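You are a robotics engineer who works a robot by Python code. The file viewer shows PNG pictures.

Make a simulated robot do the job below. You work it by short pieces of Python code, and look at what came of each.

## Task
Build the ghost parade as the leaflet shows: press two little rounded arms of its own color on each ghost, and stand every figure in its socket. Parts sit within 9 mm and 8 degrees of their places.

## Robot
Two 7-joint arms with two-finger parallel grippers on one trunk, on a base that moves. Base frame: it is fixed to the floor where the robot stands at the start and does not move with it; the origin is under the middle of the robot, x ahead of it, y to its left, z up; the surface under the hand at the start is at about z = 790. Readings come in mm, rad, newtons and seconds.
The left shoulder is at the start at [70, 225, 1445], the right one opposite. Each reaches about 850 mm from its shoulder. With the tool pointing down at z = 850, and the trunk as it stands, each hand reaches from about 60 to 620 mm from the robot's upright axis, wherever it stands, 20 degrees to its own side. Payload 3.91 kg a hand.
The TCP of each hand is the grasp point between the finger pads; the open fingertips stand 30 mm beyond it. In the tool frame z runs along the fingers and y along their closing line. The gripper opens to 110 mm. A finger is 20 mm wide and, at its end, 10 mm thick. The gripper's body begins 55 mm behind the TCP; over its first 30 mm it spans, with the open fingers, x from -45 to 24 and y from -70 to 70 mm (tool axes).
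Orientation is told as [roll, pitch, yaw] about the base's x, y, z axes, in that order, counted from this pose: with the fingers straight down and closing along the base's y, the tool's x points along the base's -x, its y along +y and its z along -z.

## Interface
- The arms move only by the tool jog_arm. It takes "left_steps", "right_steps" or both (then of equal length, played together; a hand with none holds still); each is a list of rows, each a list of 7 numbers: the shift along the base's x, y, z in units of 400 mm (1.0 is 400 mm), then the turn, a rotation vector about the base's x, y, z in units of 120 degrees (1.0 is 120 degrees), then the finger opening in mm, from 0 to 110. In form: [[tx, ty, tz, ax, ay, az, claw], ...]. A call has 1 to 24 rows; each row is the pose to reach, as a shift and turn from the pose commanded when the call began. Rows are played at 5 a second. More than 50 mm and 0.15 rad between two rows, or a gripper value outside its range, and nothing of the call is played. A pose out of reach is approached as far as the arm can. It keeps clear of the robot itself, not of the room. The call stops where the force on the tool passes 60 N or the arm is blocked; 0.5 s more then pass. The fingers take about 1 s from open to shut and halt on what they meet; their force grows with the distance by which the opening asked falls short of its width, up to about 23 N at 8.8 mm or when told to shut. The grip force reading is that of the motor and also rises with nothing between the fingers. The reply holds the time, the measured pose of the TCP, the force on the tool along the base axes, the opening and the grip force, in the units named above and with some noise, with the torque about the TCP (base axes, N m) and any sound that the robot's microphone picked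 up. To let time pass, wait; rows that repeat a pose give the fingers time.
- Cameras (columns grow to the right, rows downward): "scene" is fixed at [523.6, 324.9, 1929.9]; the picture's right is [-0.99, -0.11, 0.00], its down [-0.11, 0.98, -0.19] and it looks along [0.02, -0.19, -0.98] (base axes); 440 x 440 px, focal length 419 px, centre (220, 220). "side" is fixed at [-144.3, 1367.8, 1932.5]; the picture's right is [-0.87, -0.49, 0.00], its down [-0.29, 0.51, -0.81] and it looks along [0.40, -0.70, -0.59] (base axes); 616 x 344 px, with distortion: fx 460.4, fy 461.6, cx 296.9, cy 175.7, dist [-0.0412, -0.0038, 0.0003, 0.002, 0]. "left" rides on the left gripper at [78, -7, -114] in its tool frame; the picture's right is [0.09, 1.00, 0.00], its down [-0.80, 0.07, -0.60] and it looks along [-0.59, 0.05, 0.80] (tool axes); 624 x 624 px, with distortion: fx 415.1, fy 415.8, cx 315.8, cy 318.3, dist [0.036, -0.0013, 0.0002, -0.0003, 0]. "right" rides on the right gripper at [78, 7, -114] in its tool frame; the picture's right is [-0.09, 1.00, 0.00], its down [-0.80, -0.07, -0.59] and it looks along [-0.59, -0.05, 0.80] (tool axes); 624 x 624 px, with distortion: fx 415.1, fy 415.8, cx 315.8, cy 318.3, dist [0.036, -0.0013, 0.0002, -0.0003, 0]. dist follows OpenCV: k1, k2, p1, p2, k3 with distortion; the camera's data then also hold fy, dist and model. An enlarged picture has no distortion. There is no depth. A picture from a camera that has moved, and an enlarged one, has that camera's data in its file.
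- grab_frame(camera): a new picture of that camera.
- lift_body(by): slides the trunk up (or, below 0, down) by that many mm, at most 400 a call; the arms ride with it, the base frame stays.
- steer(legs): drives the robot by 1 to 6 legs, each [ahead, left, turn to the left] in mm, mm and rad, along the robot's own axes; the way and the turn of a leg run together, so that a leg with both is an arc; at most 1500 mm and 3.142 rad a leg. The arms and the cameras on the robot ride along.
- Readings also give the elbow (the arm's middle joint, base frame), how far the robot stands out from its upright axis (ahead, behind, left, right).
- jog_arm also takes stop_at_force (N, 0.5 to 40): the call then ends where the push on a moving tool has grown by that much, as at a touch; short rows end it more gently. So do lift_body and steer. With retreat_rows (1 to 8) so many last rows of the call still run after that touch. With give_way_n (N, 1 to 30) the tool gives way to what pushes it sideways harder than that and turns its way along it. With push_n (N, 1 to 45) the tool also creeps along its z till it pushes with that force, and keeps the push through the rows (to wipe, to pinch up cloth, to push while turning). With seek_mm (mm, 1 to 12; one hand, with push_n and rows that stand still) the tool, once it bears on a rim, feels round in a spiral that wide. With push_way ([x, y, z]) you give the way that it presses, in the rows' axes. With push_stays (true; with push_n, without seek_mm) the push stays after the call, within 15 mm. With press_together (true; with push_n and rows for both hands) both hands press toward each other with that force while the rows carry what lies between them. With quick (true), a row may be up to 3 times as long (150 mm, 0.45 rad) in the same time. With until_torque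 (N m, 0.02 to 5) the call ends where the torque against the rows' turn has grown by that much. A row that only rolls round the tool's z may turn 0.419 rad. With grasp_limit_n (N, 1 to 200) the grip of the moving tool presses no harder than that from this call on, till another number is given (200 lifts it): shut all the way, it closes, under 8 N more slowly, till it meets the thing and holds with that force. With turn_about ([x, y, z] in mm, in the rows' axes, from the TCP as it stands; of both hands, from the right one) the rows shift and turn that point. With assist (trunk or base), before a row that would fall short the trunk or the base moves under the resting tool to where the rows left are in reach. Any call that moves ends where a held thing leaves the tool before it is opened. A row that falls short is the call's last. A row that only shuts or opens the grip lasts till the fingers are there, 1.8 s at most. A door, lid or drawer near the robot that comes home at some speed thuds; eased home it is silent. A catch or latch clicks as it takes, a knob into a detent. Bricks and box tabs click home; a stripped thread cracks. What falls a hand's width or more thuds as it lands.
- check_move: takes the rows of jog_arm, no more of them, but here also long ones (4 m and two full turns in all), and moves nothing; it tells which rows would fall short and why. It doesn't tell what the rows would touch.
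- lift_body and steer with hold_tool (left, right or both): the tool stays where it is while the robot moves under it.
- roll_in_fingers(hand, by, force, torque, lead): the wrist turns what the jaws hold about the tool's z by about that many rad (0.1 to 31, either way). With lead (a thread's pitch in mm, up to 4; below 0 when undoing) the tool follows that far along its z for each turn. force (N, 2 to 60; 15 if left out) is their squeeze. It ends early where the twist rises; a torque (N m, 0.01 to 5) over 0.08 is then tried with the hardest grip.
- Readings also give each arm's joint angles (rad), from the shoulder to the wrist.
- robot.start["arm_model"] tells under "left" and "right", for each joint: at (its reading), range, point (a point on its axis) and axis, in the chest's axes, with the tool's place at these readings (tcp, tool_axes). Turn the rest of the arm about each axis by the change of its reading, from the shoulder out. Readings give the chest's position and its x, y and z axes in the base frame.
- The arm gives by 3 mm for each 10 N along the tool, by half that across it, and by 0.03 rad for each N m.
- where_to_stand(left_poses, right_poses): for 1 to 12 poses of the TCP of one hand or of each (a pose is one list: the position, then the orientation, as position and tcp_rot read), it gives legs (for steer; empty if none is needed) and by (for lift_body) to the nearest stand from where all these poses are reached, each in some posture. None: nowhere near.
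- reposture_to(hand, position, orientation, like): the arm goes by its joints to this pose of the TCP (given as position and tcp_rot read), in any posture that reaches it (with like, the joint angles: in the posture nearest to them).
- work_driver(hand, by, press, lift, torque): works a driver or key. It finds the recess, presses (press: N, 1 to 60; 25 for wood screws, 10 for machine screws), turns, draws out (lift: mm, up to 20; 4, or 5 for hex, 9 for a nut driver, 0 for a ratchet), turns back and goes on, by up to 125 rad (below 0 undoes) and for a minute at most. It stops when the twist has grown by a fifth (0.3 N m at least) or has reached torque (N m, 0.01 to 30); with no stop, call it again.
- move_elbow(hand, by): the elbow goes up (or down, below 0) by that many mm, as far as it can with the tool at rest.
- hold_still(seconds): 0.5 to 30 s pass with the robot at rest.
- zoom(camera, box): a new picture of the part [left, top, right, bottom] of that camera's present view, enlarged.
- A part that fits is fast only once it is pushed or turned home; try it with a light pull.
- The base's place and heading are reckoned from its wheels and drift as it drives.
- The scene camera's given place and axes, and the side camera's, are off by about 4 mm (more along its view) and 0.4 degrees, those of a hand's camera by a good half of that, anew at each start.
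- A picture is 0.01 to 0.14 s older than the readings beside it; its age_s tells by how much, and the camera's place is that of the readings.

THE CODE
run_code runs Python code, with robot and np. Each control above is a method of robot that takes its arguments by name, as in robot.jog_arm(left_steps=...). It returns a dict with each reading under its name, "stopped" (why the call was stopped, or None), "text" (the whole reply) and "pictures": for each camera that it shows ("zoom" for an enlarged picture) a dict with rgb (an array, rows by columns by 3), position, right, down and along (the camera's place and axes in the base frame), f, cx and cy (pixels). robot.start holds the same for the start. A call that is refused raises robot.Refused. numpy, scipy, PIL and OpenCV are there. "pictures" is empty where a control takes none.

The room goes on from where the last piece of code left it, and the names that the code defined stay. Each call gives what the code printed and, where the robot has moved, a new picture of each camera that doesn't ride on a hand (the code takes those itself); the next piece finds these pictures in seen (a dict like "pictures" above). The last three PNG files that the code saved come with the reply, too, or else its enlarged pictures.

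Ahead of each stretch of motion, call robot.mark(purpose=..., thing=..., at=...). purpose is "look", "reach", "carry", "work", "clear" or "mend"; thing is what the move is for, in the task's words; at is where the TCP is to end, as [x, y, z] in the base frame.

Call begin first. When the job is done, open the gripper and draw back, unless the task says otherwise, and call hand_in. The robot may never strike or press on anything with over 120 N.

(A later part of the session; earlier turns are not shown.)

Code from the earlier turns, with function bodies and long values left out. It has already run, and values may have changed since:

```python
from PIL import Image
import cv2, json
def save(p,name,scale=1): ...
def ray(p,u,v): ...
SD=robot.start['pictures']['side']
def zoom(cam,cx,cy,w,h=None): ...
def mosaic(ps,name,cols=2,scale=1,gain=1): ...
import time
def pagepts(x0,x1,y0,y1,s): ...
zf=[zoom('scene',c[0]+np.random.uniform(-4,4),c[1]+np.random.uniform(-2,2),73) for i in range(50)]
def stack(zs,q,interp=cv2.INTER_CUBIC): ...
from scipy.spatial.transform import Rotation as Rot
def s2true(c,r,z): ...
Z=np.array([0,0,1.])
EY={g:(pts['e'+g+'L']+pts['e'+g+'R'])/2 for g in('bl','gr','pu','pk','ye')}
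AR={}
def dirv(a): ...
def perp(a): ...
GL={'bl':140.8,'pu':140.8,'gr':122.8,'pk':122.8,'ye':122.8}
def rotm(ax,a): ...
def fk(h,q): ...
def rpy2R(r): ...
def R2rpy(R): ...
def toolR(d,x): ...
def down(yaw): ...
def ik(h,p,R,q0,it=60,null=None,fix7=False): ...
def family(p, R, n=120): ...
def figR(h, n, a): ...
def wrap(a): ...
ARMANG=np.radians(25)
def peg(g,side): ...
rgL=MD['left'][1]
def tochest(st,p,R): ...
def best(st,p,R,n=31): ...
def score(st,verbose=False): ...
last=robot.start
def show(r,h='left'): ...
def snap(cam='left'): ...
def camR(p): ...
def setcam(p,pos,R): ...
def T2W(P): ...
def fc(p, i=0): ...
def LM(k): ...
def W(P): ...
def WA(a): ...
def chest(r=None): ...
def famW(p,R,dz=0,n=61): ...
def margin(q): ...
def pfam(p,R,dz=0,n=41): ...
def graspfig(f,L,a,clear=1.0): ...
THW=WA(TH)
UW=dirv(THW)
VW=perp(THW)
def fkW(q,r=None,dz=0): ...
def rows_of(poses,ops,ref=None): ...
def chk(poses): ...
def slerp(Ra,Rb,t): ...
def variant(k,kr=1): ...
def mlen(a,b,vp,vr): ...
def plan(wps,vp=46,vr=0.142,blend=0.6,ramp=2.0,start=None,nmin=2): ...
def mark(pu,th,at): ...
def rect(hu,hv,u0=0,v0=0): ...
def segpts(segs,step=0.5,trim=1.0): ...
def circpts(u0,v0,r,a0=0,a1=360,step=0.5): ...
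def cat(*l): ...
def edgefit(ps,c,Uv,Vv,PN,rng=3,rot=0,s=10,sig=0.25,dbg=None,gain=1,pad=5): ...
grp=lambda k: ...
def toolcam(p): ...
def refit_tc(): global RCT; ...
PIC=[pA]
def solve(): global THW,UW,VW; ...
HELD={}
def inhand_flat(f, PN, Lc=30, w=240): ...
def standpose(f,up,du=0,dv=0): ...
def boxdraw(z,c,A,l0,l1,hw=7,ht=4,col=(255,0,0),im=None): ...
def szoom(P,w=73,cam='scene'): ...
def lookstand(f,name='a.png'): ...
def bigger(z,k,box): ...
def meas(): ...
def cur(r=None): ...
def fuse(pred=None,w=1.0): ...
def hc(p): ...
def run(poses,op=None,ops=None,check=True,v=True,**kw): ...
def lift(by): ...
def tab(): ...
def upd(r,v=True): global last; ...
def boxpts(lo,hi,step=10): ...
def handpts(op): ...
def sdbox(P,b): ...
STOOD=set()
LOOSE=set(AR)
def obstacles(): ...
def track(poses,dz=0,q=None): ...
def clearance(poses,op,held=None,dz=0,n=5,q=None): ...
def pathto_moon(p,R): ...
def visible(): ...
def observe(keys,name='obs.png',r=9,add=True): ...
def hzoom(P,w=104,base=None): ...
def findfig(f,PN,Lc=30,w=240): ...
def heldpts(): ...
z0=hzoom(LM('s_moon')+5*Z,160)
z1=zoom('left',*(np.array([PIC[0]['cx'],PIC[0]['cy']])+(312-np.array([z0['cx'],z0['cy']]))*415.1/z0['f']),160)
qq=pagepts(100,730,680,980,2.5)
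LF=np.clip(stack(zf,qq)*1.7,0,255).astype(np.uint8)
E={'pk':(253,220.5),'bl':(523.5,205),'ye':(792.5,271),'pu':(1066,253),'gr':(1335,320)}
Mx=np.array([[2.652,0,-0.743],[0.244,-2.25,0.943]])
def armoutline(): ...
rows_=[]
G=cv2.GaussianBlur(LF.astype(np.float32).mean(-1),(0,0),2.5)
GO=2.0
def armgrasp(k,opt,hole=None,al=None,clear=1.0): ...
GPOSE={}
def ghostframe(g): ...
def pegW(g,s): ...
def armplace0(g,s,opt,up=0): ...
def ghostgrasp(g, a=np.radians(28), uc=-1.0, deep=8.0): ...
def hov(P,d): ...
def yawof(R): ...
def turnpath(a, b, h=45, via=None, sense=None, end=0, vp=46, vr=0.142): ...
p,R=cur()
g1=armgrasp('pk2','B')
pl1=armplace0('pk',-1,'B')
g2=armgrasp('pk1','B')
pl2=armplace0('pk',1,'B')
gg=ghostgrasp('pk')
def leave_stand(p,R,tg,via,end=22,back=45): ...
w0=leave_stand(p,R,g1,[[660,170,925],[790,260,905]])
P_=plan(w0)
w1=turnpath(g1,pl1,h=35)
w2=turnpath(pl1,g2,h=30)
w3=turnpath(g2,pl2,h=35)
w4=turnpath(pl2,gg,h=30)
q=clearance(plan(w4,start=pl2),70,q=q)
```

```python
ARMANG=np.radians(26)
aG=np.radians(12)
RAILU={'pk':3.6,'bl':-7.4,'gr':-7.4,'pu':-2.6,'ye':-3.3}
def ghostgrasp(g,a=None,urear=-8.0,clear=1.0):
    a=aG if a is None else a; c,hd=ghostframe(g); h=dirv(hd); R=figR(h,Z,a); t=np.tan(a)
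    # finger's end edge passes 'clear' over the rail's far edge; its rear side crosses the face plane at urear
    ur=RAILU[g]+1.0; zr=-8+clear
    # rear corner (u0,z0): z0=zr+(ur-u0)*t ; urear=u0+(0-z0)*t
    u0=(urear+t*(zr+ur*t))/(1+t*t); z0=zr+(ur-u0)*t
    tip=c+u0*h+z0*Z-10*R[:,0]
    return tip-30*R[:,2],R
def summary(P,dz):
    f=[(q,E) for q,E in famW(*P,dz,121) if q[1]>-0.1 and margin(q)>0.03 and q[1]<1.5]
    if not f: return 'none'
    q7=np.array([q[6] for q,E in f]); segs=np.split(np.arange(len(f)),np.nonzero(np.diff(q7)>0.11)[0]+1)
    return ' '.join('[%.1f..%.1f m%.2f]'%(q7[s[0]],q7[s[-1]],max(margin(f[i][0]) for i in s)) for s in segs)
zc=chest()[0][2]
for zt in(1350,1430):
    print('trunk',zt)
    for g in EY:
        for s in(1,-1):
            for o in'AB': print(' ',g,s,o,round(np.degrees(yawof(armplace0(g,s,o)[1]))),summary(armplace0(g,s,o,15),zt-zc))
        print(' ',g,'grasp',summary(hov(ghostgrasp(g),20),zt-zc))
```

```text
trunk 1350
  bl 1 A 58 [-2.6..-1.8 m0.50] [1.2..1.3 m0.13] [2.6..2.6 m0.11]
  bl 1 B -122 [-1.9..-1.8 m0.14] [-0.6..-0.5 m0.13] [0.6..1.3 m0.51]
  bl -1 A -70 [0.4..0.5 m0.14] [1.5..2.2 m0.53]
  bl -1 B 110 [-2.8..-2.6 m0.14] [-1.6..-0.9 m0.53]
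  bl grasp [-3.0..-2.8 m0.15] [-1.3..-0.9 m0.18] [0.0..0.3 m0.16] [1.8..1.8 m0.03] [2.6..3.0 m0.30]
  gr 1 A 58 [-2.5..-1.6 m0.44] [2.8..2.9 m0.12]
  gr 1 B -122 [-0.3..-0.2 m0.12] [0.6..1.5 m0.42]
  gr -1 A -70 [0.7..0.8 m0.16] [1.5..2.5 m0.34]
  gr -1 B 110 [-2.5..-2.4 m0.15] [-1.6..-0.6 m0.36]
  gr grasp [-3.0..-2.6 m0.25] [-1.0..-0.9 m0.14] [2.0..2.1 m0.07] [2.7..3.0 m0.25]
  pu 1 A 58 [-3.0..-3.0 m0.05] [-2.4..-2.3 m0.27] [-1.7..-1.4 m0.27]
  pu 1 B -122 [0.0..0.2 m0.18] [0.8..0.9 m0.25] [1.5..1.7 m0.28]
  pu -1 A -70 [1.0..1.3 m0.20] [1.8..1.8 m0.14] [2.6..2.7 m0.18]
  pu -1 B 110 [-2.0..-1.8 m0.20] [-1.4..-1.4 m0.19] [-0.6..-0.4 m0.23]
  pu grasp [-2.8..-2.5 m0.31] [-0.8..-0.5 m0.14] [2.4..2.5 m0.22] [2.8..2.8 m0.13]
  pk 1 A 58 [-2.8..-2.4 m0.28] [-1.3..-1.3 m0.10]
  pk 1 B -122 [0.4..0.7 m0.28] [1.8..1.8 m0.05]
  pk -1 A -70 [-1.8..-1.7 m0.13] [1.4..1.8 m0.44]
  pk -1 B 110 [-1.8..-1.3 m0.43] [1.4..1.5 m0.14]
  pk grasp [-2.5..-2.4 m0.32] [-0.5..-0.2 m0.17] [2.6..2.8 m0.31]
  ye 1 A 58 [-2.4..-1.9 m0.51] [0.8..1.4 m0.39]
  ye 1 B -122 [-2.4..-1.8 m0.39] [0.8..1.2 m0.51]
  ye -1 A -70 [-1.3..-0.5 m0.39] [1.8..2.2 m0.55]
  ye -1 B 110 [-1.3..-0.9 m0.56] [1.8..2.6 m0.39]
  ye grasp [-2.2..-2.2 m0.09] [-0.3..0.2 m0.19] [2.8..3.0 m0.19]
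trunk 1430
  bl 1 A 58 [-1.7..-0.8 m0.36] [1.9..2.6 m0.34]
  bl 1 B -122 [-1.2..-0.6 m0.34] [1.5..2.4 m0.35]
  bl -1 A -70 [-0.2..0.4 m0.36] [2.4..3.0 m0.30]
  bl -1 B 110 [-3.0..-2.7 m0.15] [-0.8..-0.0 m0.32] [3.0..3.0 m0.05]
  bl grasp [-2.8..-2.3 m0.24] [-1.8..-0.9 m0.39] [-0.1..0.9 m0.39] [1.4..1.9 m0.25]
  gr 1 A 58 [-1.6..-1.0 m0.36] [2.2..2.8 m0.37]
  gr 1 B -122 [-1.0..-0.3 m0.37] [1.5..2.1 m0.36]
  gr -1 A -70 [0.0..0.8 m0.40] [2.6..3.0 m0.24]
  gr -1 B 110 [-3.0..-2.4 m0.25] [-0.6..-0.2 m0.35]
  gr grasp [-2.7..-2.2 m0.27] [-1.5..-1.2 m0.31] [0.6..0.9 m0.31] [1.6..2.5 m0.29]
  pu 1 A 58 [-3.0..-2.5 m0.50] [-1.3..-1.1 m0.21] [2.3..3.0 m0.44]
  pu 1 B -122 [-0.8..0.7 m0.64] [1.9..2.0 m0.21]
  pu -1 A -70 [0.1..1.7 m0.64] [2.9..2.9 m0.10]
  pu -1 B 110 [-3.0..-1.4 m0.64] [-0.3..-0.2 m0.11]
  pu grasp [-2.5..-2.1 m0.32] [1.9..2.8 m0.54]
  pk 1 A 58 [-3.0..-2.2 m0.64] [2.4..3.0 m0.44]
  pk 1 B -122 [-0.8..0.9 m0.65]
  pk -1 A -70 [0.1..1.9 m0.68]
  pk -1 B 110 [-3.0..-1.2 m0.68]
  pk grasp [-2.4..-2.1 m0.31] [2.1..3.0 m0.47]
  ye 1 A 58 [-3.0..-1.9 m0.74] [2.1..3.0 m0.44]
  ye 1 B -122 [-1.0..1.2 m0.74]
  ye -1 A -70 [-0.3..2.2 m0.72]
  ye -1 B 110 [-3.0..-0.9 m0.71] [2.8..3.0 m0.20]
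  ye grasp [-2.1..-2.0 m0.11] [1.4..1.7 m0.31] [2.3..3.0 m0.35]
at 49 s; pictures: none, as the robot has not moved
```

```python
def track(poses,dz=0,q=None):
    q=np.array(last['left_joint angles']) if q is None else q; c,A=chest(); c=c+[0,0,dz]; out=[]
    lo=rgL[:,0].copy(); lo[1]=-0.2; hi=rgL[:,1]
    def nul(q):
        g=np.maximum(0,0.3-(q-lo))-np.maximum(0,0.3-(hi-q)); g[3]=min(g[3],0); return 0.5*g
    for p,R in poses:
        q,e,P=ik('left',A.T@(p-c),A.T@R,q,it=5,null=nul); q,e,P=ik('left',A.T@(p-c),A.T@R,q,it=20); out.append((q,e,P@A.T+c))
    return out
def tilted(P,t):
    # lean the tool about its closing line (top away from the camera's side), lowest finger corner at the same height
    p,R=P; tip=p+30*R[:,2]; R2=R@rotm([0,1,0],t); tip=tip+Z*10*abs(np.sin(t)); return tip-30*R2[:,2],R2
def ghoststand0(g,up):
    p,R=ghostgrasp(g); c,hd=ghostframe(g); h=dirv(hd); e=R.T@(c-GL[g]*h-4*Z-p); A=R.T@np.c_[h,np.cross(Z,h),Z]
    Rs=np.c_[Z,VW,-UW]@A.T; return LM('s_'+g)+up*Z-Rs@e,Rs
def standpath(a,b,h=30):
    return [(a[0]+[0,0,h],a[1]),((a[0]+b[0])/2*[1,1,0]+[-15,0,b[0][2]+5],slerp(a[1],b[1],0.55)),(b[0]+[0,0,20],b[1]),b]
JOB=[('pk',[('pk1','B',1,1294,0,None),('pk2','A',-1,1345,9,None)]),('bl',[('bl1','B',1,1420,0,-1),('bl2','A',-1,1420,0,None)]),('ye',[('ye1','B',1,1400,0,None),('ye2','A',-1,1420,0,None)]),
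     ('pu',[('pu2','A',-1,1420,0,-1),('pu1','B',1,1340,0,None)]),('gr',[('gr2','A',-1,1420,0,None),('gr1','A',1,1350,0,None)])]
def simulate(JOB,ZH=1420):
    q=np.array(last['left_joint angles']); zc=chest()[0][2]; zt=zc; pose=cur(); first=True
    def go(w,name):
        nonlocal q,pose
        tr=track(plan(w,start=pose),zt-zc,q); q=tr[-1][0]; pose=w[-1]
        print('%-12s'%name,'T',round(zt),'n',len(tr),'err',round(max(t[1] for t in tr)),'minq2',round(min(t[0][1] for t in tr),2),'minm',round(min(margin(t[0]) for t in tr),2),q,tr[-1][2][3].round())
    def trunk(z):
        nonlocal zt,pose
        pose=hov(pose,z-zt); zt=z
    stand=True
    for g,al in JOB:
        for k,o,s,zp,t,sense in al:
            G_=tilted(armgrasp(k,o),np.radians(t)); Pl=tilted(armplace0(g,s,o),np.radians(t)); up=max(0,zt-zp)
            if stand: w=leave_stand(*pose,hov(G_,up),[[660,200,925+up]] if G_[0][1]>150 and G_[0][0]>700 else [])
            else: w=turnpath(pose,hov(G_,up),h=35 if up==0 else 20,end=22)
            stand=False; go(w,'to '+k); trunk(min(zp,zt)); go([G_],' grip'); rise=ZH-zt; trunk(ZH)
            go(turnpath(pose,Pl,h=35 if rise<30 else 0,sense=sense),'place '+k)
        Gg=ghostgrasp(g); go(turnpath(pose,Gg,h=30),'grasp '+g)
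        up=110 if g=='gr' else 0
        go(standpath(pose,ghoststand0(g,10+up)),'carry '+g); trunk(zt-up); go([ghoststand0(g,-20)],' in'); stand=True
print(tilted(armgrasp('pk2','A'),np.radians(9))[1][:,2])
simulate(JOB)
```

```text
[ 0.15  0.04 -0.99]
to pk1       T 1294 n 16 err 0 minq2 0.89 minm 0.14 [ 0.84  1.13 -2.11  0.17 -0.66  0.99  1.76] [ 634.  344. 1192.]
 grip        T 1294 n 2 err 0 minq2 1.1 minm 0.12 [ 0.74  1.1  -2.15  0.15 -0.41  1.04  2.  ] [ 627.  348. 1176.]
place pk1    T 1420 n 15 err 0 minq2 1.12 minm 0.16 [ 0.14  1.36 -1.24  1.85 -0.52 -0.46  0.72] [ 619.  428. 1341.]
to pk2       T 1420 n 11 err 0 minq2 1.17 minm 0.47 [ 0.66  1.17 -1.05  0.69 -1.   -0.06 -0.75] [ 633.  356. 1320.]
 grip        T 1345 n 2 err 0 minq2 1.09 minm 0.49 [ 0.67  1.09 -1.07  0.58 -0.96 -0.04 -0.8 ] [ 630.  339. 1230.]
place pk2    T 1420 n 15 err 0 minq2 1.12 minm 0.39 [ 0.06  1.15 -0.87  1.72 -1.   -0.52  1.69] [ 600.  416. 1284.]
grasp pk     T 1420 n 11 err 0 minq2 1.17 minm 0.41 [-0.11  1.21 -0.71  1.59 -0.87 -0.19  2.58] [ 600.  436. 1302.]
carry pk     T 1420 n 14 err 0 minq2 0.94 minm 0.16 [ 1.11  0.94 -2.37  1.79 -0.06 -1.84  2.82] [ 635.  276. 1323.]
 in          T 1420 n 3 err 0 minq2 0.87 minm 0.17 [ 1.03  0.87 -2.37  1.67  0.03 -1.81  2.79] [ 625.  264. 1302.]
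to bl1       T 1420 n 14 err 0 minq2 0.0 minm 0.12 [ 0.08  0.    0.08  1.33  0.02 -1.41  1.55] [ 376.  273. 1123.]
 grip        T 1420 n 2 err 0 minq2 0.01 minm 0.41 [ 0.1   0.01  0.08  1.24 -0.02 -1.34  1.6 ] [ 381.  270. 1124.]
place bl1    T 1420 n 22 err 0 minq2 -0.04 minm 0.16 [-0.89  0.15  0.92  1.57 -1.04 -0.67 -0.83] [ 306.  537. 1227.]
to bl2       T 1420 n 18 err 0 minq2 -0.06 minm 0.27 [ 0.5  -0.06 -0.41  0.8  -0.46 -1.25  0.57] [ 402.  158. 1166.]
 grip        T 1420 n 2 err 0 minq2 -0.07 minm 0.34 [ 0.56 -0.07 -0.46  0.66 -0.47 -1.15  0.6 ] [ 406.  145. 1176.]
place bl2    T 1420 n 17 err 0 minq2 -0.04 minm 0.22 [-0.88  0.15  0.87  1.63 -1.03 -0.71  0.14] [ 306.  534. 1223.]
grasp bl     T 1420 n 11 err 0 minq2 0.13 minm 0.16 [-0.85  0.57  0.67  1.3  -1.21 -0.47  1.54] [ 426.  545. 1245.]
carry bl     T 1420 n 14 err 0 minq2 0.03 minm 0.15 [-0.16  0.03 -0.27  1.52  1.24 -0.13  0.2 ] [ 342.  339. 1121.]
 in          T 1420 n 3 err 0 minq2 0.03 minm 0.23 [-0.13  0.03 -0.28  1.39  1.23 -0.1   0.29] [ 346.  331. 1120.]
to ye1       T 1420 n 18 err 0 minq2 0.02 minm 0.09 [-0.14  1.12 -0.14  0.53 -1.04  0.01 -0.12] [ 592.  434. 1284.]
 grip        T 1400 n 2 err 0 minq2 1.04 minm 0.19 [ 0.16  1.04 -0.35  0.23 -1.02  0.03 -0.28] [ 599.  390. 1246.]
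place ye1    T 1420 n 12 err 0 minq2 0.77 minm 0.35 [-0.29  0.77 -0.22  1.69 -1.05 -0.82  0.4 ] [ 517.  445. 1206.]
to ye2       T 1420 n 6 err 0 minq2 0.79 minm 0.36 [-0.72  0.94  0.14  1.63 -0.9  -0.49  0.41] [ 524.  513. 1276.]
 grip        T 1420 n 2 err 0 minq2 0.91 minm 0.46 [-0.65  0.91  0.06  1.55 -0.86 -0.49  0.35] [ 521.  506. 1263.]
place ye2    T 1420 n 8 err 0 minq2 0.61 minm 0.24 [-0.23  0.61 -0.14  1.63 -1.12 -0.95  1.23] [ 488.  422. 1175.]
grasp ye     T 1420 n 11 err 0 minq2 0.61 minm 0.1 [ 0.04  0.87 -0.46  1.39 -1.19 -0.46  2.48] [ 563.  391. 1220.]
carry ye     T 1420 n 14 err 0 minq2 0.57 minm 0.15 [ 0.92  0.57 -1.76  1.3  -0.45 -1.75  2.73] [ 576.  194. 1257.]
 in          T 1420 n 3 err 0 minq2 0.5 minm 0.27 [ 0.9   0.5  -1.83  1.18 -0.35 -1.7   2.71] [ 562.  183. 1246.]
to pu2       T 1420 n 19 err 0 minq2 0.04 minm 0.16 [ 0.04  0.2   1.31  1.19 -0.06 -1.39  1.79] [ 430.  332. 1130.]
 grip        T 1420 n 2 err 0 minq2 0.21 minm 0.61 [ 0.04  0.22  1.31  1.1  -0.06 -1.32  1.79] [ 436.  334. 1132.]
place pu2    T 1420 n 24 err 0 minq2 -0.07 minm 0.15 [-0.69  0.18  0.55  1.79 -1.   -1.    0.45] [ 331.  496. 1184.]
to pu1       T 1420 n 11 err 0 minq2 0.18 minm 0.0 [ 0.88  0.83 -0.08  0.03 -0.92 -0.84 -0.27] [ 626.  261. 1305.]
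 grip        T 1340 n 2 err 0 minq2 0.79 minm 0.0 [ 0.82  0.79  0.13  0.03 -0.7  -0.94 -0.5 ] [ 620.  262. 1212.]
place pu1    T 1420 n 11 err 0 minq2 0.81 minm 0.03 [-0.82  1.36 -0.36  1.85 -0.42 -0.4   0.51] [ 596.  478. 1359.]
grasp pu     T 1420 n 17 err 0 minq2 1.16 minm 0.28 [-0.6   1.16 -0.2   1.58 -0.88 -0.2   2.37] [ 571.  485. 1307.]
carry pu     T 1420 n 14 err 0 minq2 0.27 minm 0.24 [ 0.99  0.27 -1.71  0.91 -0.56 -1.62  2.71] [ 520.  122. 1257.]
 in          T 1420 n 3 err 0 minq2 0.19 minm 0.3 [ 0.96  0.19 -1.77  0.75 -0.48 -1.54  2.7 ] [ 497.  114. 1246.]
to gr2       T 1420 n 13 err 0 minq2 0.12 minm 0.3 [ 0.48  0.12 -0.54  0.95 -0.94 -1.15  2.34] [ 446.  188. 1163.]
 grip        T 1420 n 2 err 0 minq2 0.12 minm 0.52 [ 0.5   0.12 -0.6   0.86 -0.85 -1.08  2.29] [ 446.  183. 1165.]
place gr2    T 1420 n 15 err 0 minq2 0.14 minm 0.15 [-0.86  1.54 -0.6   1.81 -0.12 -0.26  1.46] [ 617.  453. 1393.]
to gr1       T 1420 n 13 err 295 minq2 1.6 minm 0.0 [-1.15  1.88  0.1   0.9  -0.2   0.66  3.  ] [ 649.  358. 1440.]
 grip        T 1350 n 2 err 354 minq2 1.88 minm 0.0 [-1.15  1.88  0.13  0.9  -0.16  0.64  3.  ] [ 649.  359. 1370.]
place gr1    T 1420 n 10 err 330 minq2 0.21 minm 0.0 [-0.9   0.21  0.74  1.7  -1.   -0.73  2.52] [ 321.  540. 1227.]
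grasp gr     T 1420 n 11 err 0 minq2 0.19 minm 0.22 [-0.82  0.69  0.46  1.44 -1.16 -0.43  1.82] [ 459.  539. 1254.]
carry gr     T 1420 n 19 err 52 minq2 0.01 minm 0.0 [ 1.16  0.01 -1.64  0.56 -0.61 -1.5   2.56] [ 465.   60. 1300.]
 in          T 1310 n 3 err 0 minq2 -0.04 minm 0.36 [ 1.1  -0.04 -1.69  0.44 -0.38 -1.44  2.4 ] [ 446.   61. 1173.]
at 49 s; pictures: none, as the robot has not moved
```

```python
sdc=fc(SD,1); c=LM('s_ye')
for u,v in((251,42),(265,58)):
    d=ray(sdc,u,v); t=(303-(sdc['position']-c)@UW)/(d@UW); P=sdc['position']+t*d; print('switch',P,(P-c)@VW)
p,R=cur(); g1=armgrasp('pk1','B')
def leave_moon(p,R): return leave_stand(p,R,hov(g1,35),[[665,190,930],[810,350,925]])
w0=leave_moon(p-[0,0,2],R); P_=plan(w0); q=clearance(P_,36)
pl1=armplace0('pk',1,'B'); up=160-35
w1=turnpath(hov(g1,160),pl1,h=0)
chk(w0+[hov(g1,35)]+[hov(x,-up) for x in w1])
```

```text
switch [ 959.6  -222.4  1243.93] -132.0746982565637
switch [ 950.61 -314.16 1142.28] -224.26964287744184
clear: [('link', 'wall', -1.4, 15), ('fing', 'moon_stem', 9.5, 0), ('hand', 'wall', 27.2, 15), ('hand', 'bl1', 31.2, 0), ('hand', 'table', 40.2, 0)] | my ik err 165.4 q [-1.15  1.86 -0.14  0.72 -0.07  0.9   2.34] rows 16
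left hand would fall short: row 5, 6, 7 (row 5: joint 1 at its end (1 is at the shoulder); short by 26.0 mm and 0.0 rad; another posture of the arm reaches the last pose; with assist the robot looks for a place from which the rows are in reach)
at 49 s; pictures: scene, side
```

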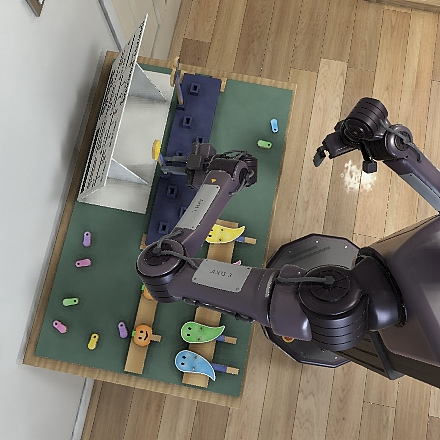

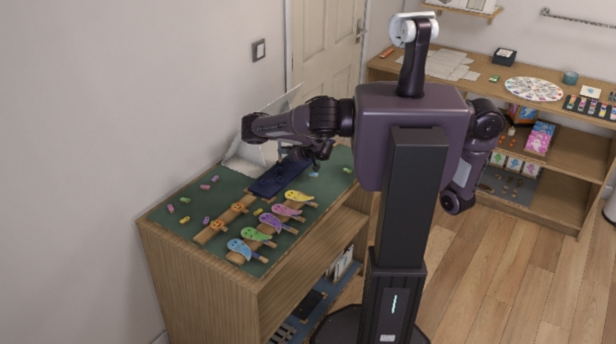

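```python
def bend(poses,rv,start=None,a=0.08,b=0.92):
    # adds a turn that swells and fades along the path
    st=start or cur(); s=np.cumsum([mlen(x,y,46,0.142) for x,y in zip([st]+poses[:-1],poses)]); s=np.clip((s/s[-1]-a)/(b-a),0,1)
    return [(p,Rot.from_rotvec(np.array(rv)*np.sin(np.pi*t)).as_matrix()@R) for (p,R),t in zip(poses,s)]
def qcost(tr):
    Q=np.array([t[0] for t in tr]); e=max(t[1] for t in tr); m=np.minimum(Q-rgL[:,0],rgL[:,1]-Q); m[:,3]=np.maximum(m[:,3],0.2)
    return (e>1)*(10+e/50)+4*max(0,0.15-m.min())+5*max(0,-0.02-Q[:,1].min())+2*max(0,Q[:,1].max()-1.15)+0.06*np.abs(np.diff(Q,axis=0)).sum()
def search(w,ahead=(),dz=0,mags=(0.25,0.5,0.75),show=6,start=None,q=None,**kw):
    base=plan(w,start=start,**kw); res=[]
    dirs=[np.array(v,float)/np.linalg.norm(v) for v in [(1,0,0),(-1,0,0),(0,1,0),(0,-1,0),(0,0,1),(0,0,-1),(1,0,1),(-1,0,1),(1,0,-1),(-1,0,-1),(0,1,1),(0,-1,1),(0,1,-1),(0,-1,-1),(1,1,0),(1,-1,0),(-1,1,0),(-1,-1,0)]]
    for rv in [np.zeros(3)]+[d*m for m in mags for d in dirs]:
        tr=track(bend(base,rv,start),dz,q); qe=tr[-1][0]
        for seg,dz2 in ahead: tr=tr+track(seg,dz2,tr[-1][0])
        res.append((qcost(tr)+0.6*np.linalg.norm(rv),rv,qe,tr[-1][0]))
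    res.sort(key=lambda t:t[0])
    for c_,rv,qe,ql in res[:show]: print(round(c_,2),rv,qe,ql)
    return [plan(bend(base,r_[1],start),start=start,blend=0,**kw) for r_ in res[:show]]
t0=time.time()
cands=search(w0,ahead=[([g1],-35),(plan(w1,start=hov(g1,160)),125)]); print(time.time()-t0)
def thin(P,n): return [P[i] for i in sorted(set(np.linspace(0,len(P)-1,n).round().astype(int)))]
for P_ in cands[:4]:
    clearance(P_,36,n=4); chk(thin(P_,12)+[hov(g1,35)]+[hov(x,-up) for x in thin(plan(w1,start=hov(g1,160)),8)])
```

```text
3.11 [ 0.53  0.   -0.53] [ 1.01  1.2  -2.09  0.23 -0.91  0.9   1.52] [ 0.47  1.37 -1.61  1.86 -0.48 -0.44  0.77]
3.18 [ 0.35  0.   -0.35] [ 1.01  1.2  -2.09  0.23 -0.91  0.9   1.53] [ 0.5   1.37 -1.64  1.86 -0.47 -0.44  0.77]
3.24 [ 0.    0.18 -0.18] [ 1.01  1.2  -2.09  0.23 -0.91  0.9   1.53] [ 0.48  1.37 -1.63  1.86 -0.48 -0.44  0.77]
3.28 [ 0.    0.35 -0.35] [ 0.99  1.18 -2.08  0.2  -0.92  0.92  1.51] [ 0.27  1.37 -1.38  1.86 -0.5  -0.45  0.74]
3.32 [ 0.    0.53 -0.53] [ 1.    1.18 -2.08  0.2  -0.92  0.91  1.52] [ 0.32  1.37 -1.44  1.86 -0.5  -0.45  0.75]
3.38 [ 0.   -0.18  0.18] [ 1.03  1.21 -2.1   0.25 -0.9   0.89  1.54] [ 0.62  1.37 -1.78  1.86 -0.46 -0.43  0.79]
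12.312642812728882
clear: [('fing', 'moon_stem', 9.7, 0), ('link', 'wall', 19.8, 18), ('hand', 'wall', 27.2, 18), ('hand', 'bl1', 31.4, 0)] | my ik err 0.0 q [ 0.99  1.18 -2.08  0.2  -0.92  0.92  1.51] rows 19
every row is in reach
clear: [('fing', 'moon_stem', 9.7, 0), ('link', 'wall', 19.8, 16), ('hand', 'wall', 27.2, 16), ('hand', 'bl1', 31.3, 0)] | my ik err 0.0 q [ 1.    1.19 -2.09  0.21 -0.91  0.91  1.52] rows 17
left hand would fall short: row 11 (row 11: the arm can't take that pose from this posture; short by 9.0 mm and 0.017 rad; another posture of the arm reaches the last pose; with assist the robot looks for a place from which the rows are in reach)
clear: [('fing', 'moon_stem', 9.7, 0), ('link', 'wall', 19.8, 15), ('hand', 'wall', 27.2, 15), ('hand', 'bl1', 31.4, 0)] | my ik err 0.0 q [ 1.02  1.2  -2.09  0.23 -0.91  0.9   1.53] rows 16
every row is in reach
clear: [('fing', 'moon_stem', 10.1, 0), ('link', 'wall', 19.8, 16), ('hand', 'wall', 27.2, 16), ('hand', 'bl1', 31.7, 0)] | my ik err 0.0 q [ 0.98  1.17 -2.08  0.18 -0.92  0.92  1.51] rows 17
every row is in reach
at 49 s; pictures: scene, side
```

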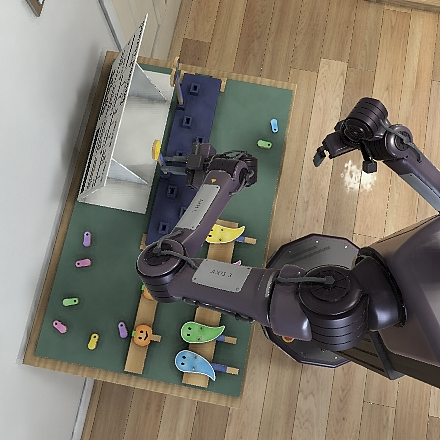

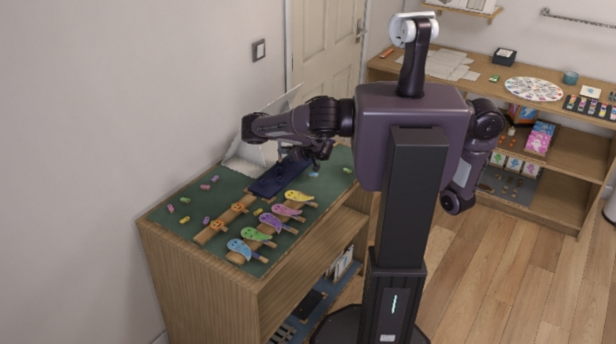

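```python
pfam(*hov(g1,22),-35,31)
p,R=cur(); print(np.array(last['left_joint angles'])); pfam(p-45*UW+12*Z,R,0,31)
def jointbend(w,qt,kr=1.0,dz=0,start=None,q=None,skip=1,**kw):
    # keep the way of the TCP, take the hand's turn from a straight line in joint space
    base=plan(w,start=start,**kw); tr=track(base[:skip+1],dz,q); qa=tr[-1][0]; n=len(base); st=start or cur()
    s=np.cumsum([mlen(x,y,46,0.142) for x,y in zip([st]+base[:-1],base)]); s=np.clip((s-s[skip])/(s[-2]-s[skip]),0,1)
    Ra,Rb=fkW(qa)[1],fkW(qt)[1]; out=[]
    for (p,R),t in zip(base,s):
        if 0<t<1:
            Rj=slerp(base[skip][1]@Ra.T,base[-1][1]@Rb.T,t)@fkW(qa+t*(qt-qa))[1]; R=slerp(R,Rj,kr)
        out.append((p,R))
    return plan(out,start=start,blend=0.3,**kw)
fm=famW(*hov(g1,57),0,121)
for q7 in(-0.6,-0.2,0.2,0.6):
    qt=min([f for f in fm if f[0][1]<1.3],key=lambda t:abs(t[0][6]-q7))[0]
    for kr in(1,0.7):
        P_=jointbend(w0,qt,kr); print(q7,kr,qt); clearance(P_,36,n=3); chk(thin(P_,12)+[hov(g1,35)]+[hov(x,-up) for x in thin(plan(w1,start=hov(g1,160)),8)])
```

```text
[ 0.71  0.95  1.04  0.27  0.9  -1.25 -1.6 ] [ 630.  329. 1144.] 0.23
   [ 0.54  0.86  1.03  0.49  0.71 -1.42 -1.4 ] [ 612.  330. 1107.] 0.45
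   [ 0.44  0.82  1.05  0.6   0.51 -1.5  -1.2 ] [ 600.  337. 1089.] 0.51
   [ 0.38  0.8   1.09  0.67  0.29 -1.53 -1.  ] [ 592.  344. 1079.] 0.48
   [ 0.33  0.8   1.13  0.7   0.07 -1.54 -0.8 ] [ 587.  351. 1075.] 0.47
   [ 0.3   0.81  1.16  0.69 -0.16 -1.54 -0.6 ] [ 587.  359. 1076.] 0.47
   [ 0.28  0.84  1.18  0.65 -0.38 -1.52 -0.4 ] [ 590.  367. 1082.] 0.49
   [ 0.27  0.9   1.17  0.57 -0.59 -1.47 -0.2 ] [ 596.  377. 1095.] 0.53
   [ 0.27  0.99  1.09  0.42 -0.79 -1.38  0.  ] [ 607.  388. 1118.] 0.39
   [ 1.12  1.26 -2.19  0.36 -0.85  0.86  1.6 ] [ 644.  358. 1201.] 0.32
   [ 1.35  1.31 -2.52  0.53 -0.66  0.87  1.8 ] [ 646.  370. 1224.] 0.04
[ 0.87  0.9  -1.56  1.68 -0.51 -1.73  2.64]
   [-0.1  -0.34 -0.06  1.69  1.06 -0.06 -0.2 ] [ 260.  274. 1011.] 0.07
   [-0.    0.06 -0.44  1.61  1.45 -0.39  0.  ] [368. 302. 994.] 0.02
   [ 1.29  0.63 -2.44  1.68  1.13 -1.96  1.6 ] [ 609.  178. 1210.] 0.05
   [ 1.22  0.74 -2.26  1.74  0.79 -1.89  1.8 ] [ 620.  210. 1202.] 0.12
   [ 1.14  0.82 -2.08  1.77  0.47 -1.85  2.  ] [ 625.  234. 1193.] 0.16
   [ 1.03  0.86 -1.89  1.79  0.15 -1.84  2.2 ] [ 625.  253. 1181.] 0.17
   [ 0.91  0.88 -1.68  1.79 -0.18 -1.84  2.4 ] [ 621.  268. 1166.] 0.17
   [ 0.79  0.86 -1.47  1.77 -0.5  -1.85  2.6 ] [ 613.  277. 1147.] 0.15
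   [ 0.66  0.82 -1.25  1.73 -0.82 -1.89  2.8 ] [ 599.  282. 1124.] 0.12
   [ 0.53  0.73 -1.02  1.67 -1.16 -1.97  3.  ] [ 577.  284. 1095.] 0.0
-0.6 1 [ 0.3   0.81  1.16  0.69 -0.16 -1.54 -0.6 ]
clear: [('fing', 'moon_stem', 9.2, 0), ('link', 'wall', 19.7, 16), ('hand', 'wall', 27.2, 16)] | my ik err 0.0 q [ 0.41  0.81  1.07  0.63  0.42 -1.51 -1.12] rows 17
left hand would fall short: row 9, 10, 11, 12, 18, 19, 20, 21 (row 9: the arm would meet the robot's body; short by 12.0 mm and 0.052 rad; another posture of the arm reaches the last pose; with assist the robot looks for a place from which the rows are in reach)
-0.6 0.7 [ 0.3   0.81  1.16  0.69 -0.16 -1.54 -0.6 ]
clear: [('fing', 'moon_stem', 9.2, 0), ('link', 'wall', 19.7, 15), ('hand', 'wall', 27.2, 15)] | my ik err 0.0 q [ 0.38  0.8   1.08  0.66  0.32 -1.53 -1.03] rows 16
left hand would fall short: row 18, 20, 21 (row 18: the arm would meet the robot's body; short by 39.0 mm and 0.14 rad; another posture of the arm reaches the last pose; with assist the robot looks for a place from which the rows are in reach)
-0.2 1 [ 0.27  0.9   1.17  0.57 -0.59 -1.47 -0.2 ]
clear: [('fing', 'moon_stem', 9.2, 0), ('link', 'wall', 19.7, 16), ('hand', 'wall', 27.2, 16)] | my ik err 0.0 q [ 0.39  0.8   1.07  0.65  0.38 -1.52 -1.08] rows 17
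left hand would fall short: row 9, 10, 11, 12, 18, 19, 20, 21 (row 9: the arm would meet the robot's body; short by 22.0 mm and 0.087 rad; another posture of the arm reaches the last pose; with assist the robot looks for a place from which the rows are in reach)
-0.2 0.7 [ 0.27  0.9   1.17  0.57 -0.59 -1.47 -0.2 ]
clear: [('fing', 'moon_stem', 9.2, 0), ('link', 'wall', 19.7, 15), ('hand', 'wall', 27.2, 15)] | my ik err 0.0 q [ 0.39  0.8   1.07  0.65  0.38 -1.52 -1.08] rows 16
left hand would fall short: row 19, 20, 21 (row 19: the arm would meet the robot's body; short by 75.0 mm and 0.297 rad; another posture of the arm reaches the last pose; with assist the robot looks for a place from which the rows are in reach)
0.2 1 [ 0.37  1.13  0.84  0.2  -0.92 -1.19  0.15]
clear: [('fing', 'moon_stem', 9.2, 0), ('link', 'wall', 19.7, 18), ('hand', 'wall', 27.2, 18)] | my ik err 1.1 q [ 0.36  0.79  1.1   0.68  0.22 -1.53 -0.94] rows 19
left hand would fall short: row 9, 10, 11, 12, 16, 17, 18, 19, 20, 21 (row 9: the arm would meet the robot's body; short by 48.0 mm and 0.209 rad; another posture of the arm reaches the last pose; with assist the robot looks for a place from which the rows are in reach)
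0.2 0.7 [ 0.37  1.13  0.84  0.2  -0.92 -1.19  0.15]
clear: [('fing', 'moon_stem', 9.2, 0), ('link', 'wall', 19.7, 15), ('hand', 'wall', 27.2, 15)] | my ik err 0.0 q [ 0.41  0.81  1.07  0.63  0.42 -1.51 -1.12] rows 16
left hand would fall short: row 18, 20, 21 (row 18: the arm would meet the robot's body; short by 36.0 mm and 0.122 rad; another posture of the arm reaches the last pose; with assist the robot looks for a place from which the rows are in reach)
0.6 1 [ 0.37  1.13  0.84  0.2  -0.92 -1.19  0.15]
clear: [('fing', 'moon_stem', 9.2, 0), ('link', 'wall', 19.7, 18), ('hand', 'wall', 27.2, 18)] | my ik err 1.1 q [ 0.36  0.79  1.1   0.68  0.22 -1.53 -0.94] rows 19
left hand would fall short: row 9, 10, 11, 12, 16, 17, 18, 19, 20, 21 (row 9: the arm would meet the robot's body; short by 48.0 mm and 0.209 rad; another posture of the arm reaches the last pose; with assist the robot looks for a place from which the rows are in reach)
0.6 0.7 [ 0.37  1.13  0.84  0.2  -0.92 -1.19  0.15]
clear: [('fing', 'moon_stem', 9.2, 0), ('link', 'wall', 19.7, 15), ('hand', 'wall', 27.2, 15)] | my ik err 0.0 q [ 0.41  0.81  1.07  0.63  0.42 -1.51 -1.12] rows 16
left hand would fall short: row 18, 20, 21 (row 18: the arm would meet the robot's body; short by 36.0 mm and 0.122 rad; another posture of the arm reaches the last pose; with assist the robot looks for a place from which the rows are in reach)
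at 49 s; pictures: scene, side
```

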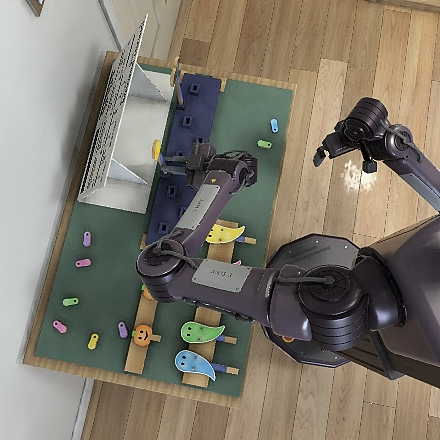

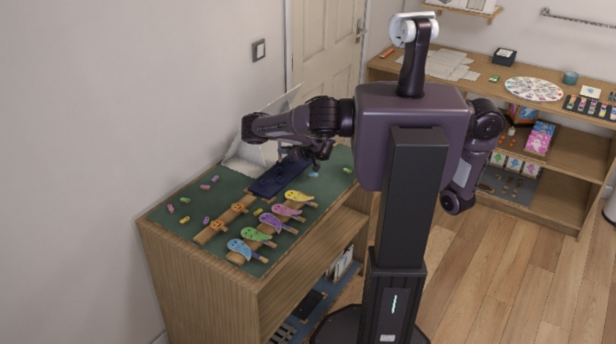

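```python
t1=np.radians(-9); g1=tilted(armgrasp('pk1','B'),t1); pl1=tilted(armplace0('pk',1,'B'),t1); print(g1[1][:,2])
def leave_moon(p,R): return leave_stand(p,R,hov(g1,35),[[665,190,930],[810,350,925]])
p,R=cur(); w0=leave_moon(p-[0,0,2],R); w1=turnpath(hov(g1,160),pl1,h=0); P1_=plan(w1,start=hov(g1,160))
cands=search(w0,ahead=[([g1],-35),(P1_,125)],mags=(0.25,0.5))
for P_ in cands[:5]:
    clearance(P_,36,n=4); chk(thin(P_,14)+[hov(g1,35)]+[hov(x,-up) for x in thin(P1_,8)])
```

```text
[ 0.13 -0.08 -0.99]
2.98 [ 0.    0.35 -0.35] [ 0.84  1.53 -1.61  0.74 -0.79  0.53  1.57] [ 0.52  1.44 -1.75  1.84 -0.26 -0.25  0.68]
3.05 [-0.18  0.18  0.  ] [ 0.8   1.53 -1.57  0.74 -0.79  0.53  1.57] [ 0.47  1.44 -1.69  1.84 -0.27 -0.25  0.67]
3.14 [ 0.   -0.35  0.35] [ 0.52  1.52 -1.25  0.72 -0.83  0.5   1.53] [ 0.05  1.43 -1.24  1.84 -0.31 -0.26  0.63]
3.17 [ 0.35 -0.35  0.  ] [ 0.32  1.51 -1.01  0.7  -0.87  0.48  1.48] [-0.46  1.37 -0.66  1.84 -0.39 -0.28  0.55]
3.19 [ 0.18  0.   -0.18] [ 1.21  1.54 -2.02  0.76 -0.75  0.54  1.61] [ 0.94  1.41 -2.22  1.85 -0.21 -0.24  0.73]
3.38 [-0.18  0.    0.18] [ 0.27  1.5  -0.92  0.69 -0.89  0.47  1.46] [-0.64  1.31 -0.42  1.83 -0.46 -0.3   0.49]
clear: [('fing', 'moon_stem', 9.7, 0), ('hand', 'bl1', 31.4, 0), ('hand', 'wall', 39.6, 16), ('hand', 'table', 40.3, 0)] | my ik err 0.0 q [ 1.22  1.54 -2.03  0.76 -0.75  0.54  1.61] rows 17
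every row is in reach
clear: [('fing', 'moon_stem', 9.8, 0), ('hand', 'bl1', 31.5, 0), ('hand', 'wall', 39.6, 14), ('hand', 'table', 40.4, 0)] | my ik err 0.0 q [ 0.85  1.53 -1.63  0.75 -0.79  0.53  1.57] rows 15
every row is in reach
clear: [('fing', 'moon_stem', 9.7, 0), ('hand', 'bl1', 31.4, 0), ('hand', 'ye_pegs', 34.0, 4), ('hand', 'ye', 39.2, 3)] | my ik err 0.0 q [ 0.75  1.53 -1.52  0.74 -0.8   0.52  1.56] rows 17
every row is in reach
clear: [('fing', 'moon_stem', 9.8, 0), ('hand', 'bl1', 31.5, 0), ('hand', 'ye_pegs', 35.3, 3), ('hand', 'ye', 38.5, 3)] | my ik err 0.0 q [ 0.33  1.51 -1.01  0.7  -0.87  0.48  1.48] rows 16
every row is in reach
clear: [('fing', 'moon_stem', 9.8, 0), ('hand', 'bl1', 31.5, 0), ('hand', 'wall', 39.6, 14), ('hand', 'table', 40.4, 0)] | my ik err 0.0 q [ 1.24  1.54 -2.05  0.76 -0.75  0.55  1.61] rows 15
every row is in reach
at 49 s; pictures: scene, side
```

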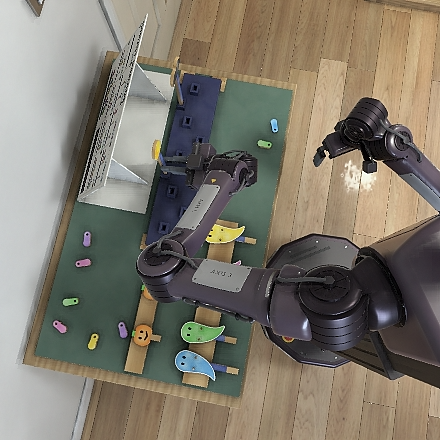

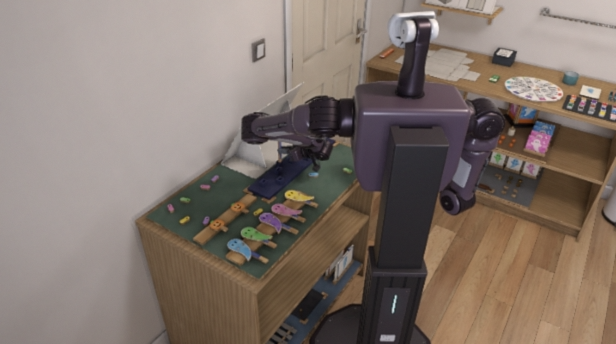

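```python
def leave_moon(p,R): return leave_stand(p,R,g1,[[665,190,925],[810,350,900]])
p,R=cur(); w0=leave_moon(p-[0,0,2],R); w1=turnpath(hov(g1,125),pl1,h=0); P1_=plan(w1,start=hov(g1,125))
P_=plan(w0); clearance(P_,36,n=4); chk(thin(P_,14)+[g1]+[hov(x,-125) for x in thin(P1_,8)])
cands=search(w0,ahead=[([g1],0),(P1_,125)],mags=(0.25,),show=3)
```

```text
clear: [('fing', 'moon_stem', 9.5, 0), ('fing', 'pk1', 16.1, 15), ('fing', 'table', 23.0, 15), ('fing', 'gr1', 24.4, 15)] | my ik err 0.0 q [ 0.53  1.42 -1.32  0.6  -0.77  0.54  1.53] rows 16
every row is in reach
2.3 [0.   0.25 0.  ] [ 0.57  1.24 -0.91  0.21 -1.08  0.32  1.05] [-0.78  0.62  0.27  1.78 -0.93 -0.6  -0.03]
2.81 [0. 0. 0.] [ 0.53  1.42 -1.32  0.6  -0.77  0.54  1.53] [-0.12  1.42 -1.05  1.84 -0.33 -0.27  0.61]
2.88 [ 0.18  0.   -0.18] [ 0.63  1.43 -1.48  0.64 -0.71  0.57  1.6 ] [ 0.22  1.44 -1.42  1.84 -0.3  -0.26  0.65]
at 49 s; pictures: scene, side
```

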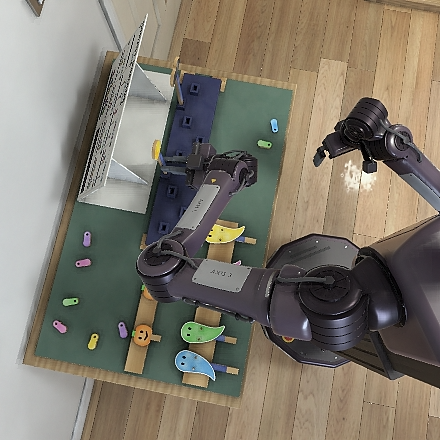

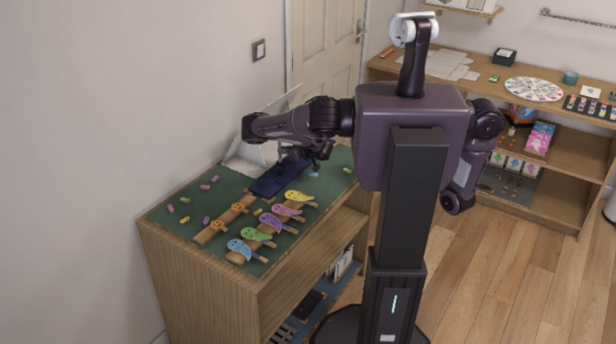

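```python
def release(thing,op,at):
    mark('clear',thing,at); r=run([cur()],op=op,check=False,v=False); fuse(); print('released',r['left_opening'],r['left_contact_force'],r['clock'])
p,R=cur(); mark('work','moon',p-[0,0,2])
r=run([(p-[0,0,z],R) for z in(2,3.5)],check=False); fuse(); tab()
release('moon',34,p-45*UW); HELD.clear()
mark('reach','pink arm',g1[0])
r=run(plan(leave_moon(*cur()))); fuse()
save(PIC[0],'a.png',1.3); print(visible())
z=szoom(LM('s_moon')+70*Z,90); save(z,'b.png',1.6)
```

```text
t 49.2 stop None p [674.9 -12.8 903.7] rpy [ -1.3 -70.8  -4.5] F [1.1, 2.7, 2.9] M [0.17, -0.15, 0.07] open 13.0 grip 23.0
   q [ 0.88  0.89 -1.58  1.68 -0.51 -1.73  2.65] elbow [620.1, 271.4, 1164.1] chest [124.2, 268.6, 1294.2]
   >> left joints allow a turn about the tool's z of: [2.269, -1.745]
   meas-target [-0.31  0.16  0.66] [-0.14 -0.19 -0.22] 2 rows
tab (u,v,z) [  0.84  -1.46 -19.57] lean [-0.66 -0.06]
released 33.7 [0.5, 0.5, -0.1] 50.7
t 56.0 stop None p [938.1 419.9 855.6] rpy [ -0.5  -8.9 -32.4] F [-0.2, -0.5, -0.3] M [-0.01, 0.0, 0.01] open 33.7 grip 0.0
   q [ 1.05  1.47 -2.08  0.73 -0.51  0.63  1.8 ] elbow [631.5, 415.0, 1265.6] chest [125.4, 269.5, 1297.0]
   >> left joints allow a turn about the tool's z of: [4.887, -1.222]
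   meas-target [ 1.13  0.54 -1.34] [-0.37  0.29 -0.29] 16 rows
[('pk1', [316.0, 246.0]), ('gr1', [136.0, 231.0]), ('bl1', [47.0, 261.0])]
at 56 s; pictures: scene, side, a.png, b.png
```

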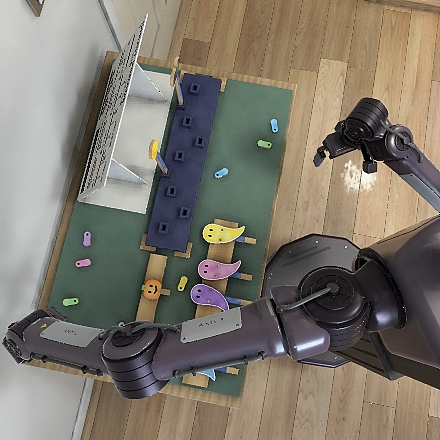

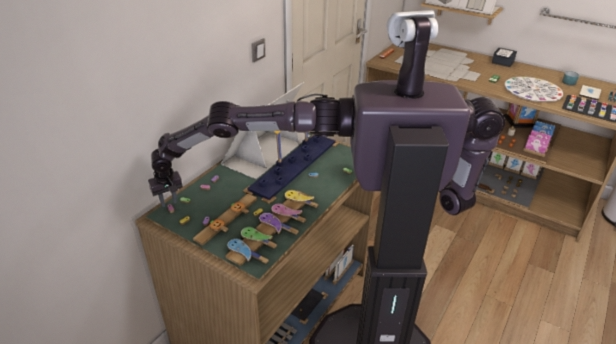

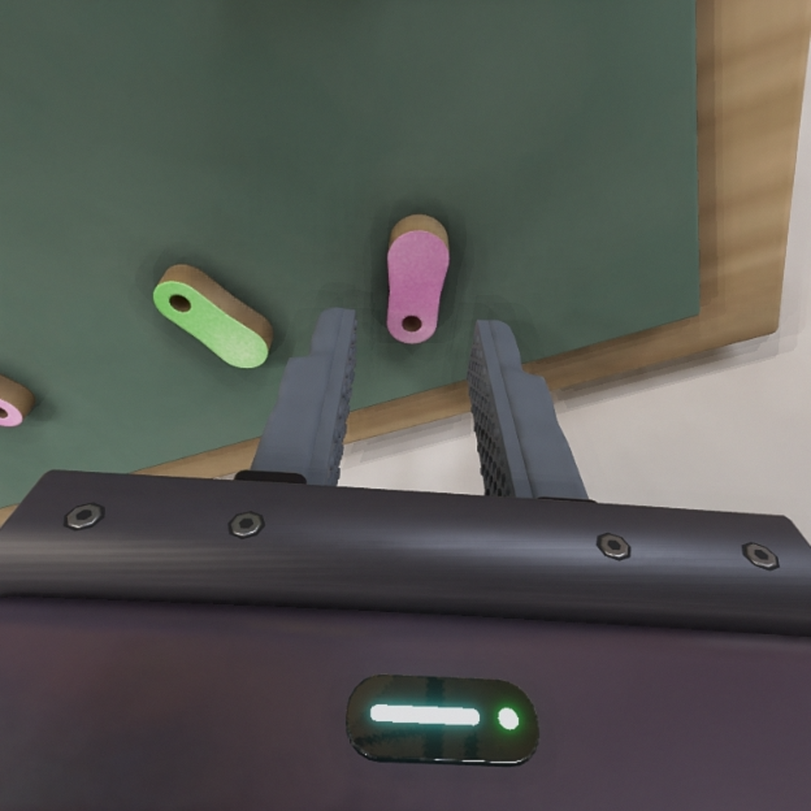

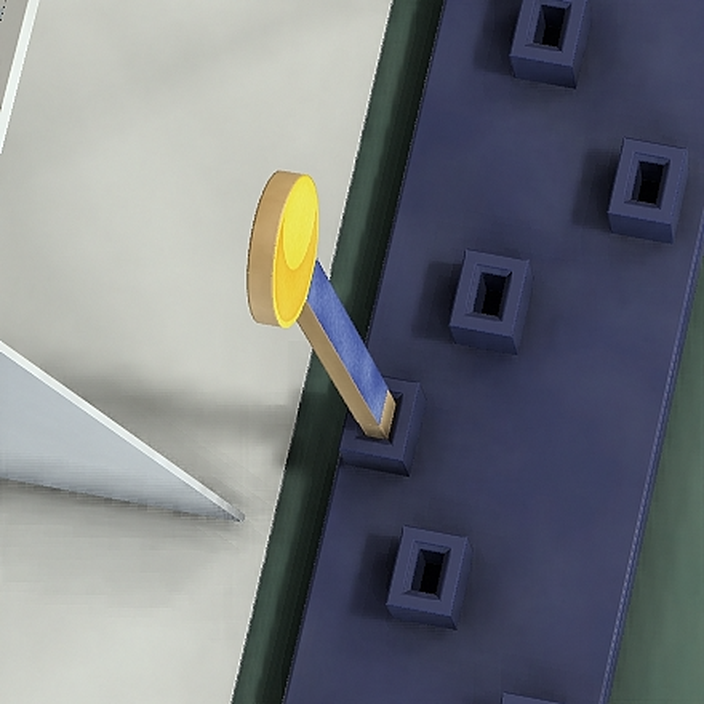

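```python
observe(['pk1','gr1'],name=None); solve()
ARMPN=cat(circpts(0,0,3.25,step=0.15),circpts(0,0,8,100,260),circpts(23,0,9,-85,85),segpts([((0,8),(12,8)),((0,-8),(12,-8)),((12,8),(22,8.95)),((12,-8),(22,-8.95))]))
def findarm(P,al,w=150,rng=2.0,name=None,pl=None):
    d=[]; zr=hzoom(P+11*dirv(al),w); Q,x,s_=edgefit([hc(zr)],P,dirv(al),perp(al),ARMPN,rng=rng,rot=0.04,s=14,sig=0.15,dbg=d,pad=0)
    print('arm off',(Q-P)[:2],'turn',np.degrees(x[2]).round(2),'score',round(s_,3)); n=d[0].shape[0]
    return Q,al+x[2],d[0][:int(n*0.68)],zr
def pickarm(k,opt,t):
    Q,al,d,_=findarm(LM(k),WA(AR[k][1])); G_=tilted(armgrasp(k,opt,Q,al),t); print('from',cur()[0]-G_[0])
    r=run(plan([G_],vp=10,ramp=1.5),op=28)
    r=run([cur()],op=0,check=False)
    Q2,al2,d2,zr=findarm(Q,al); pt,Rt=cur(); h=dirv(al2)
    HELD.clear(); HELD.update(f=k,e=Rt.T@(Q2-pt),A=Rt.T@np.c_[h,np.cross(Z,h),Z],ref=zr,t=t,opt=opt); LOOSE.discard(k)
    print('hole top in tool',HELD['e'],'dir',HELD['A'][:,0]); mosaic([d,d2],'b.png'); save(zr,'a.png')
pickarm('pk1','B',t1)
```

```text
pk1 off [ 1.4 -0.2  0. ] area 32.5
gr1 off [ 1.29 -0.04  0.  ] area 31.5
rms 0.34 mount [-1.04 -1.68 -1.63] [-0.17  0.07  0.09] +- [0.38 0.5  0.47] T [ -4.64 -12.92] -1.075 z [811.88 821.87 821.9  839.28] +- 0.46
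view noise 0.27 0.053 last [-0.22 -0.02 -0.04]
arm off [ 0.59 -0.09] turn -0.07 score 0.475
from [-0.1   1.02 20.58]
t 57.2 stop None p [938.1 418.4 835.7] rpy [  0.5  -9.2 -32.1] F [0.5, -0.1, 0.4] M [-0.01, 0.0, 0.01] open 28.0 grip 0.0
   q [ 0.95  1.42 -2.07  0.7  -0.41  0.63  1.9 ] elbow [635.3, 404.9, 1254.7] chest [125.6, 269.4, 1296.9]
   >> left joints allow a turn about the tool's z of: [5.061, -1.745]
   meas-target [-0.48  0.42  1.14] [ 0.3  -0.38  0.28] 4 rows
t 57.9 stop None p [936.7 418.  835.3] rpy [  0.5  -9.2 -32.1] F [-0.7, -0.4, -0.6] M [-0.04, 0.0, 0.0] open 15.6 grip 22.7
   q [ 0.95  1.42 -2.07  0.69 -0.41  0.63  1.9 ] elbow [633.9, 408.2, 1250.4] chest [125.6, 269.5, 1296.9]
   >> left joints allow a turn about the tool's z of: [5.061, -1.745]
   meas-target [-0.84 -0.52  0.33] [ 0.15 -0.14  0.19] 1 rows
arm off [-0.99  0.37] turn -0.47 score 0.386
hole top in tool [-2.39 -0.06 23.43] dir [ 0.99  0.01 -0.16]
at 58 s; pictures: scene, side, b.png, a.png
```

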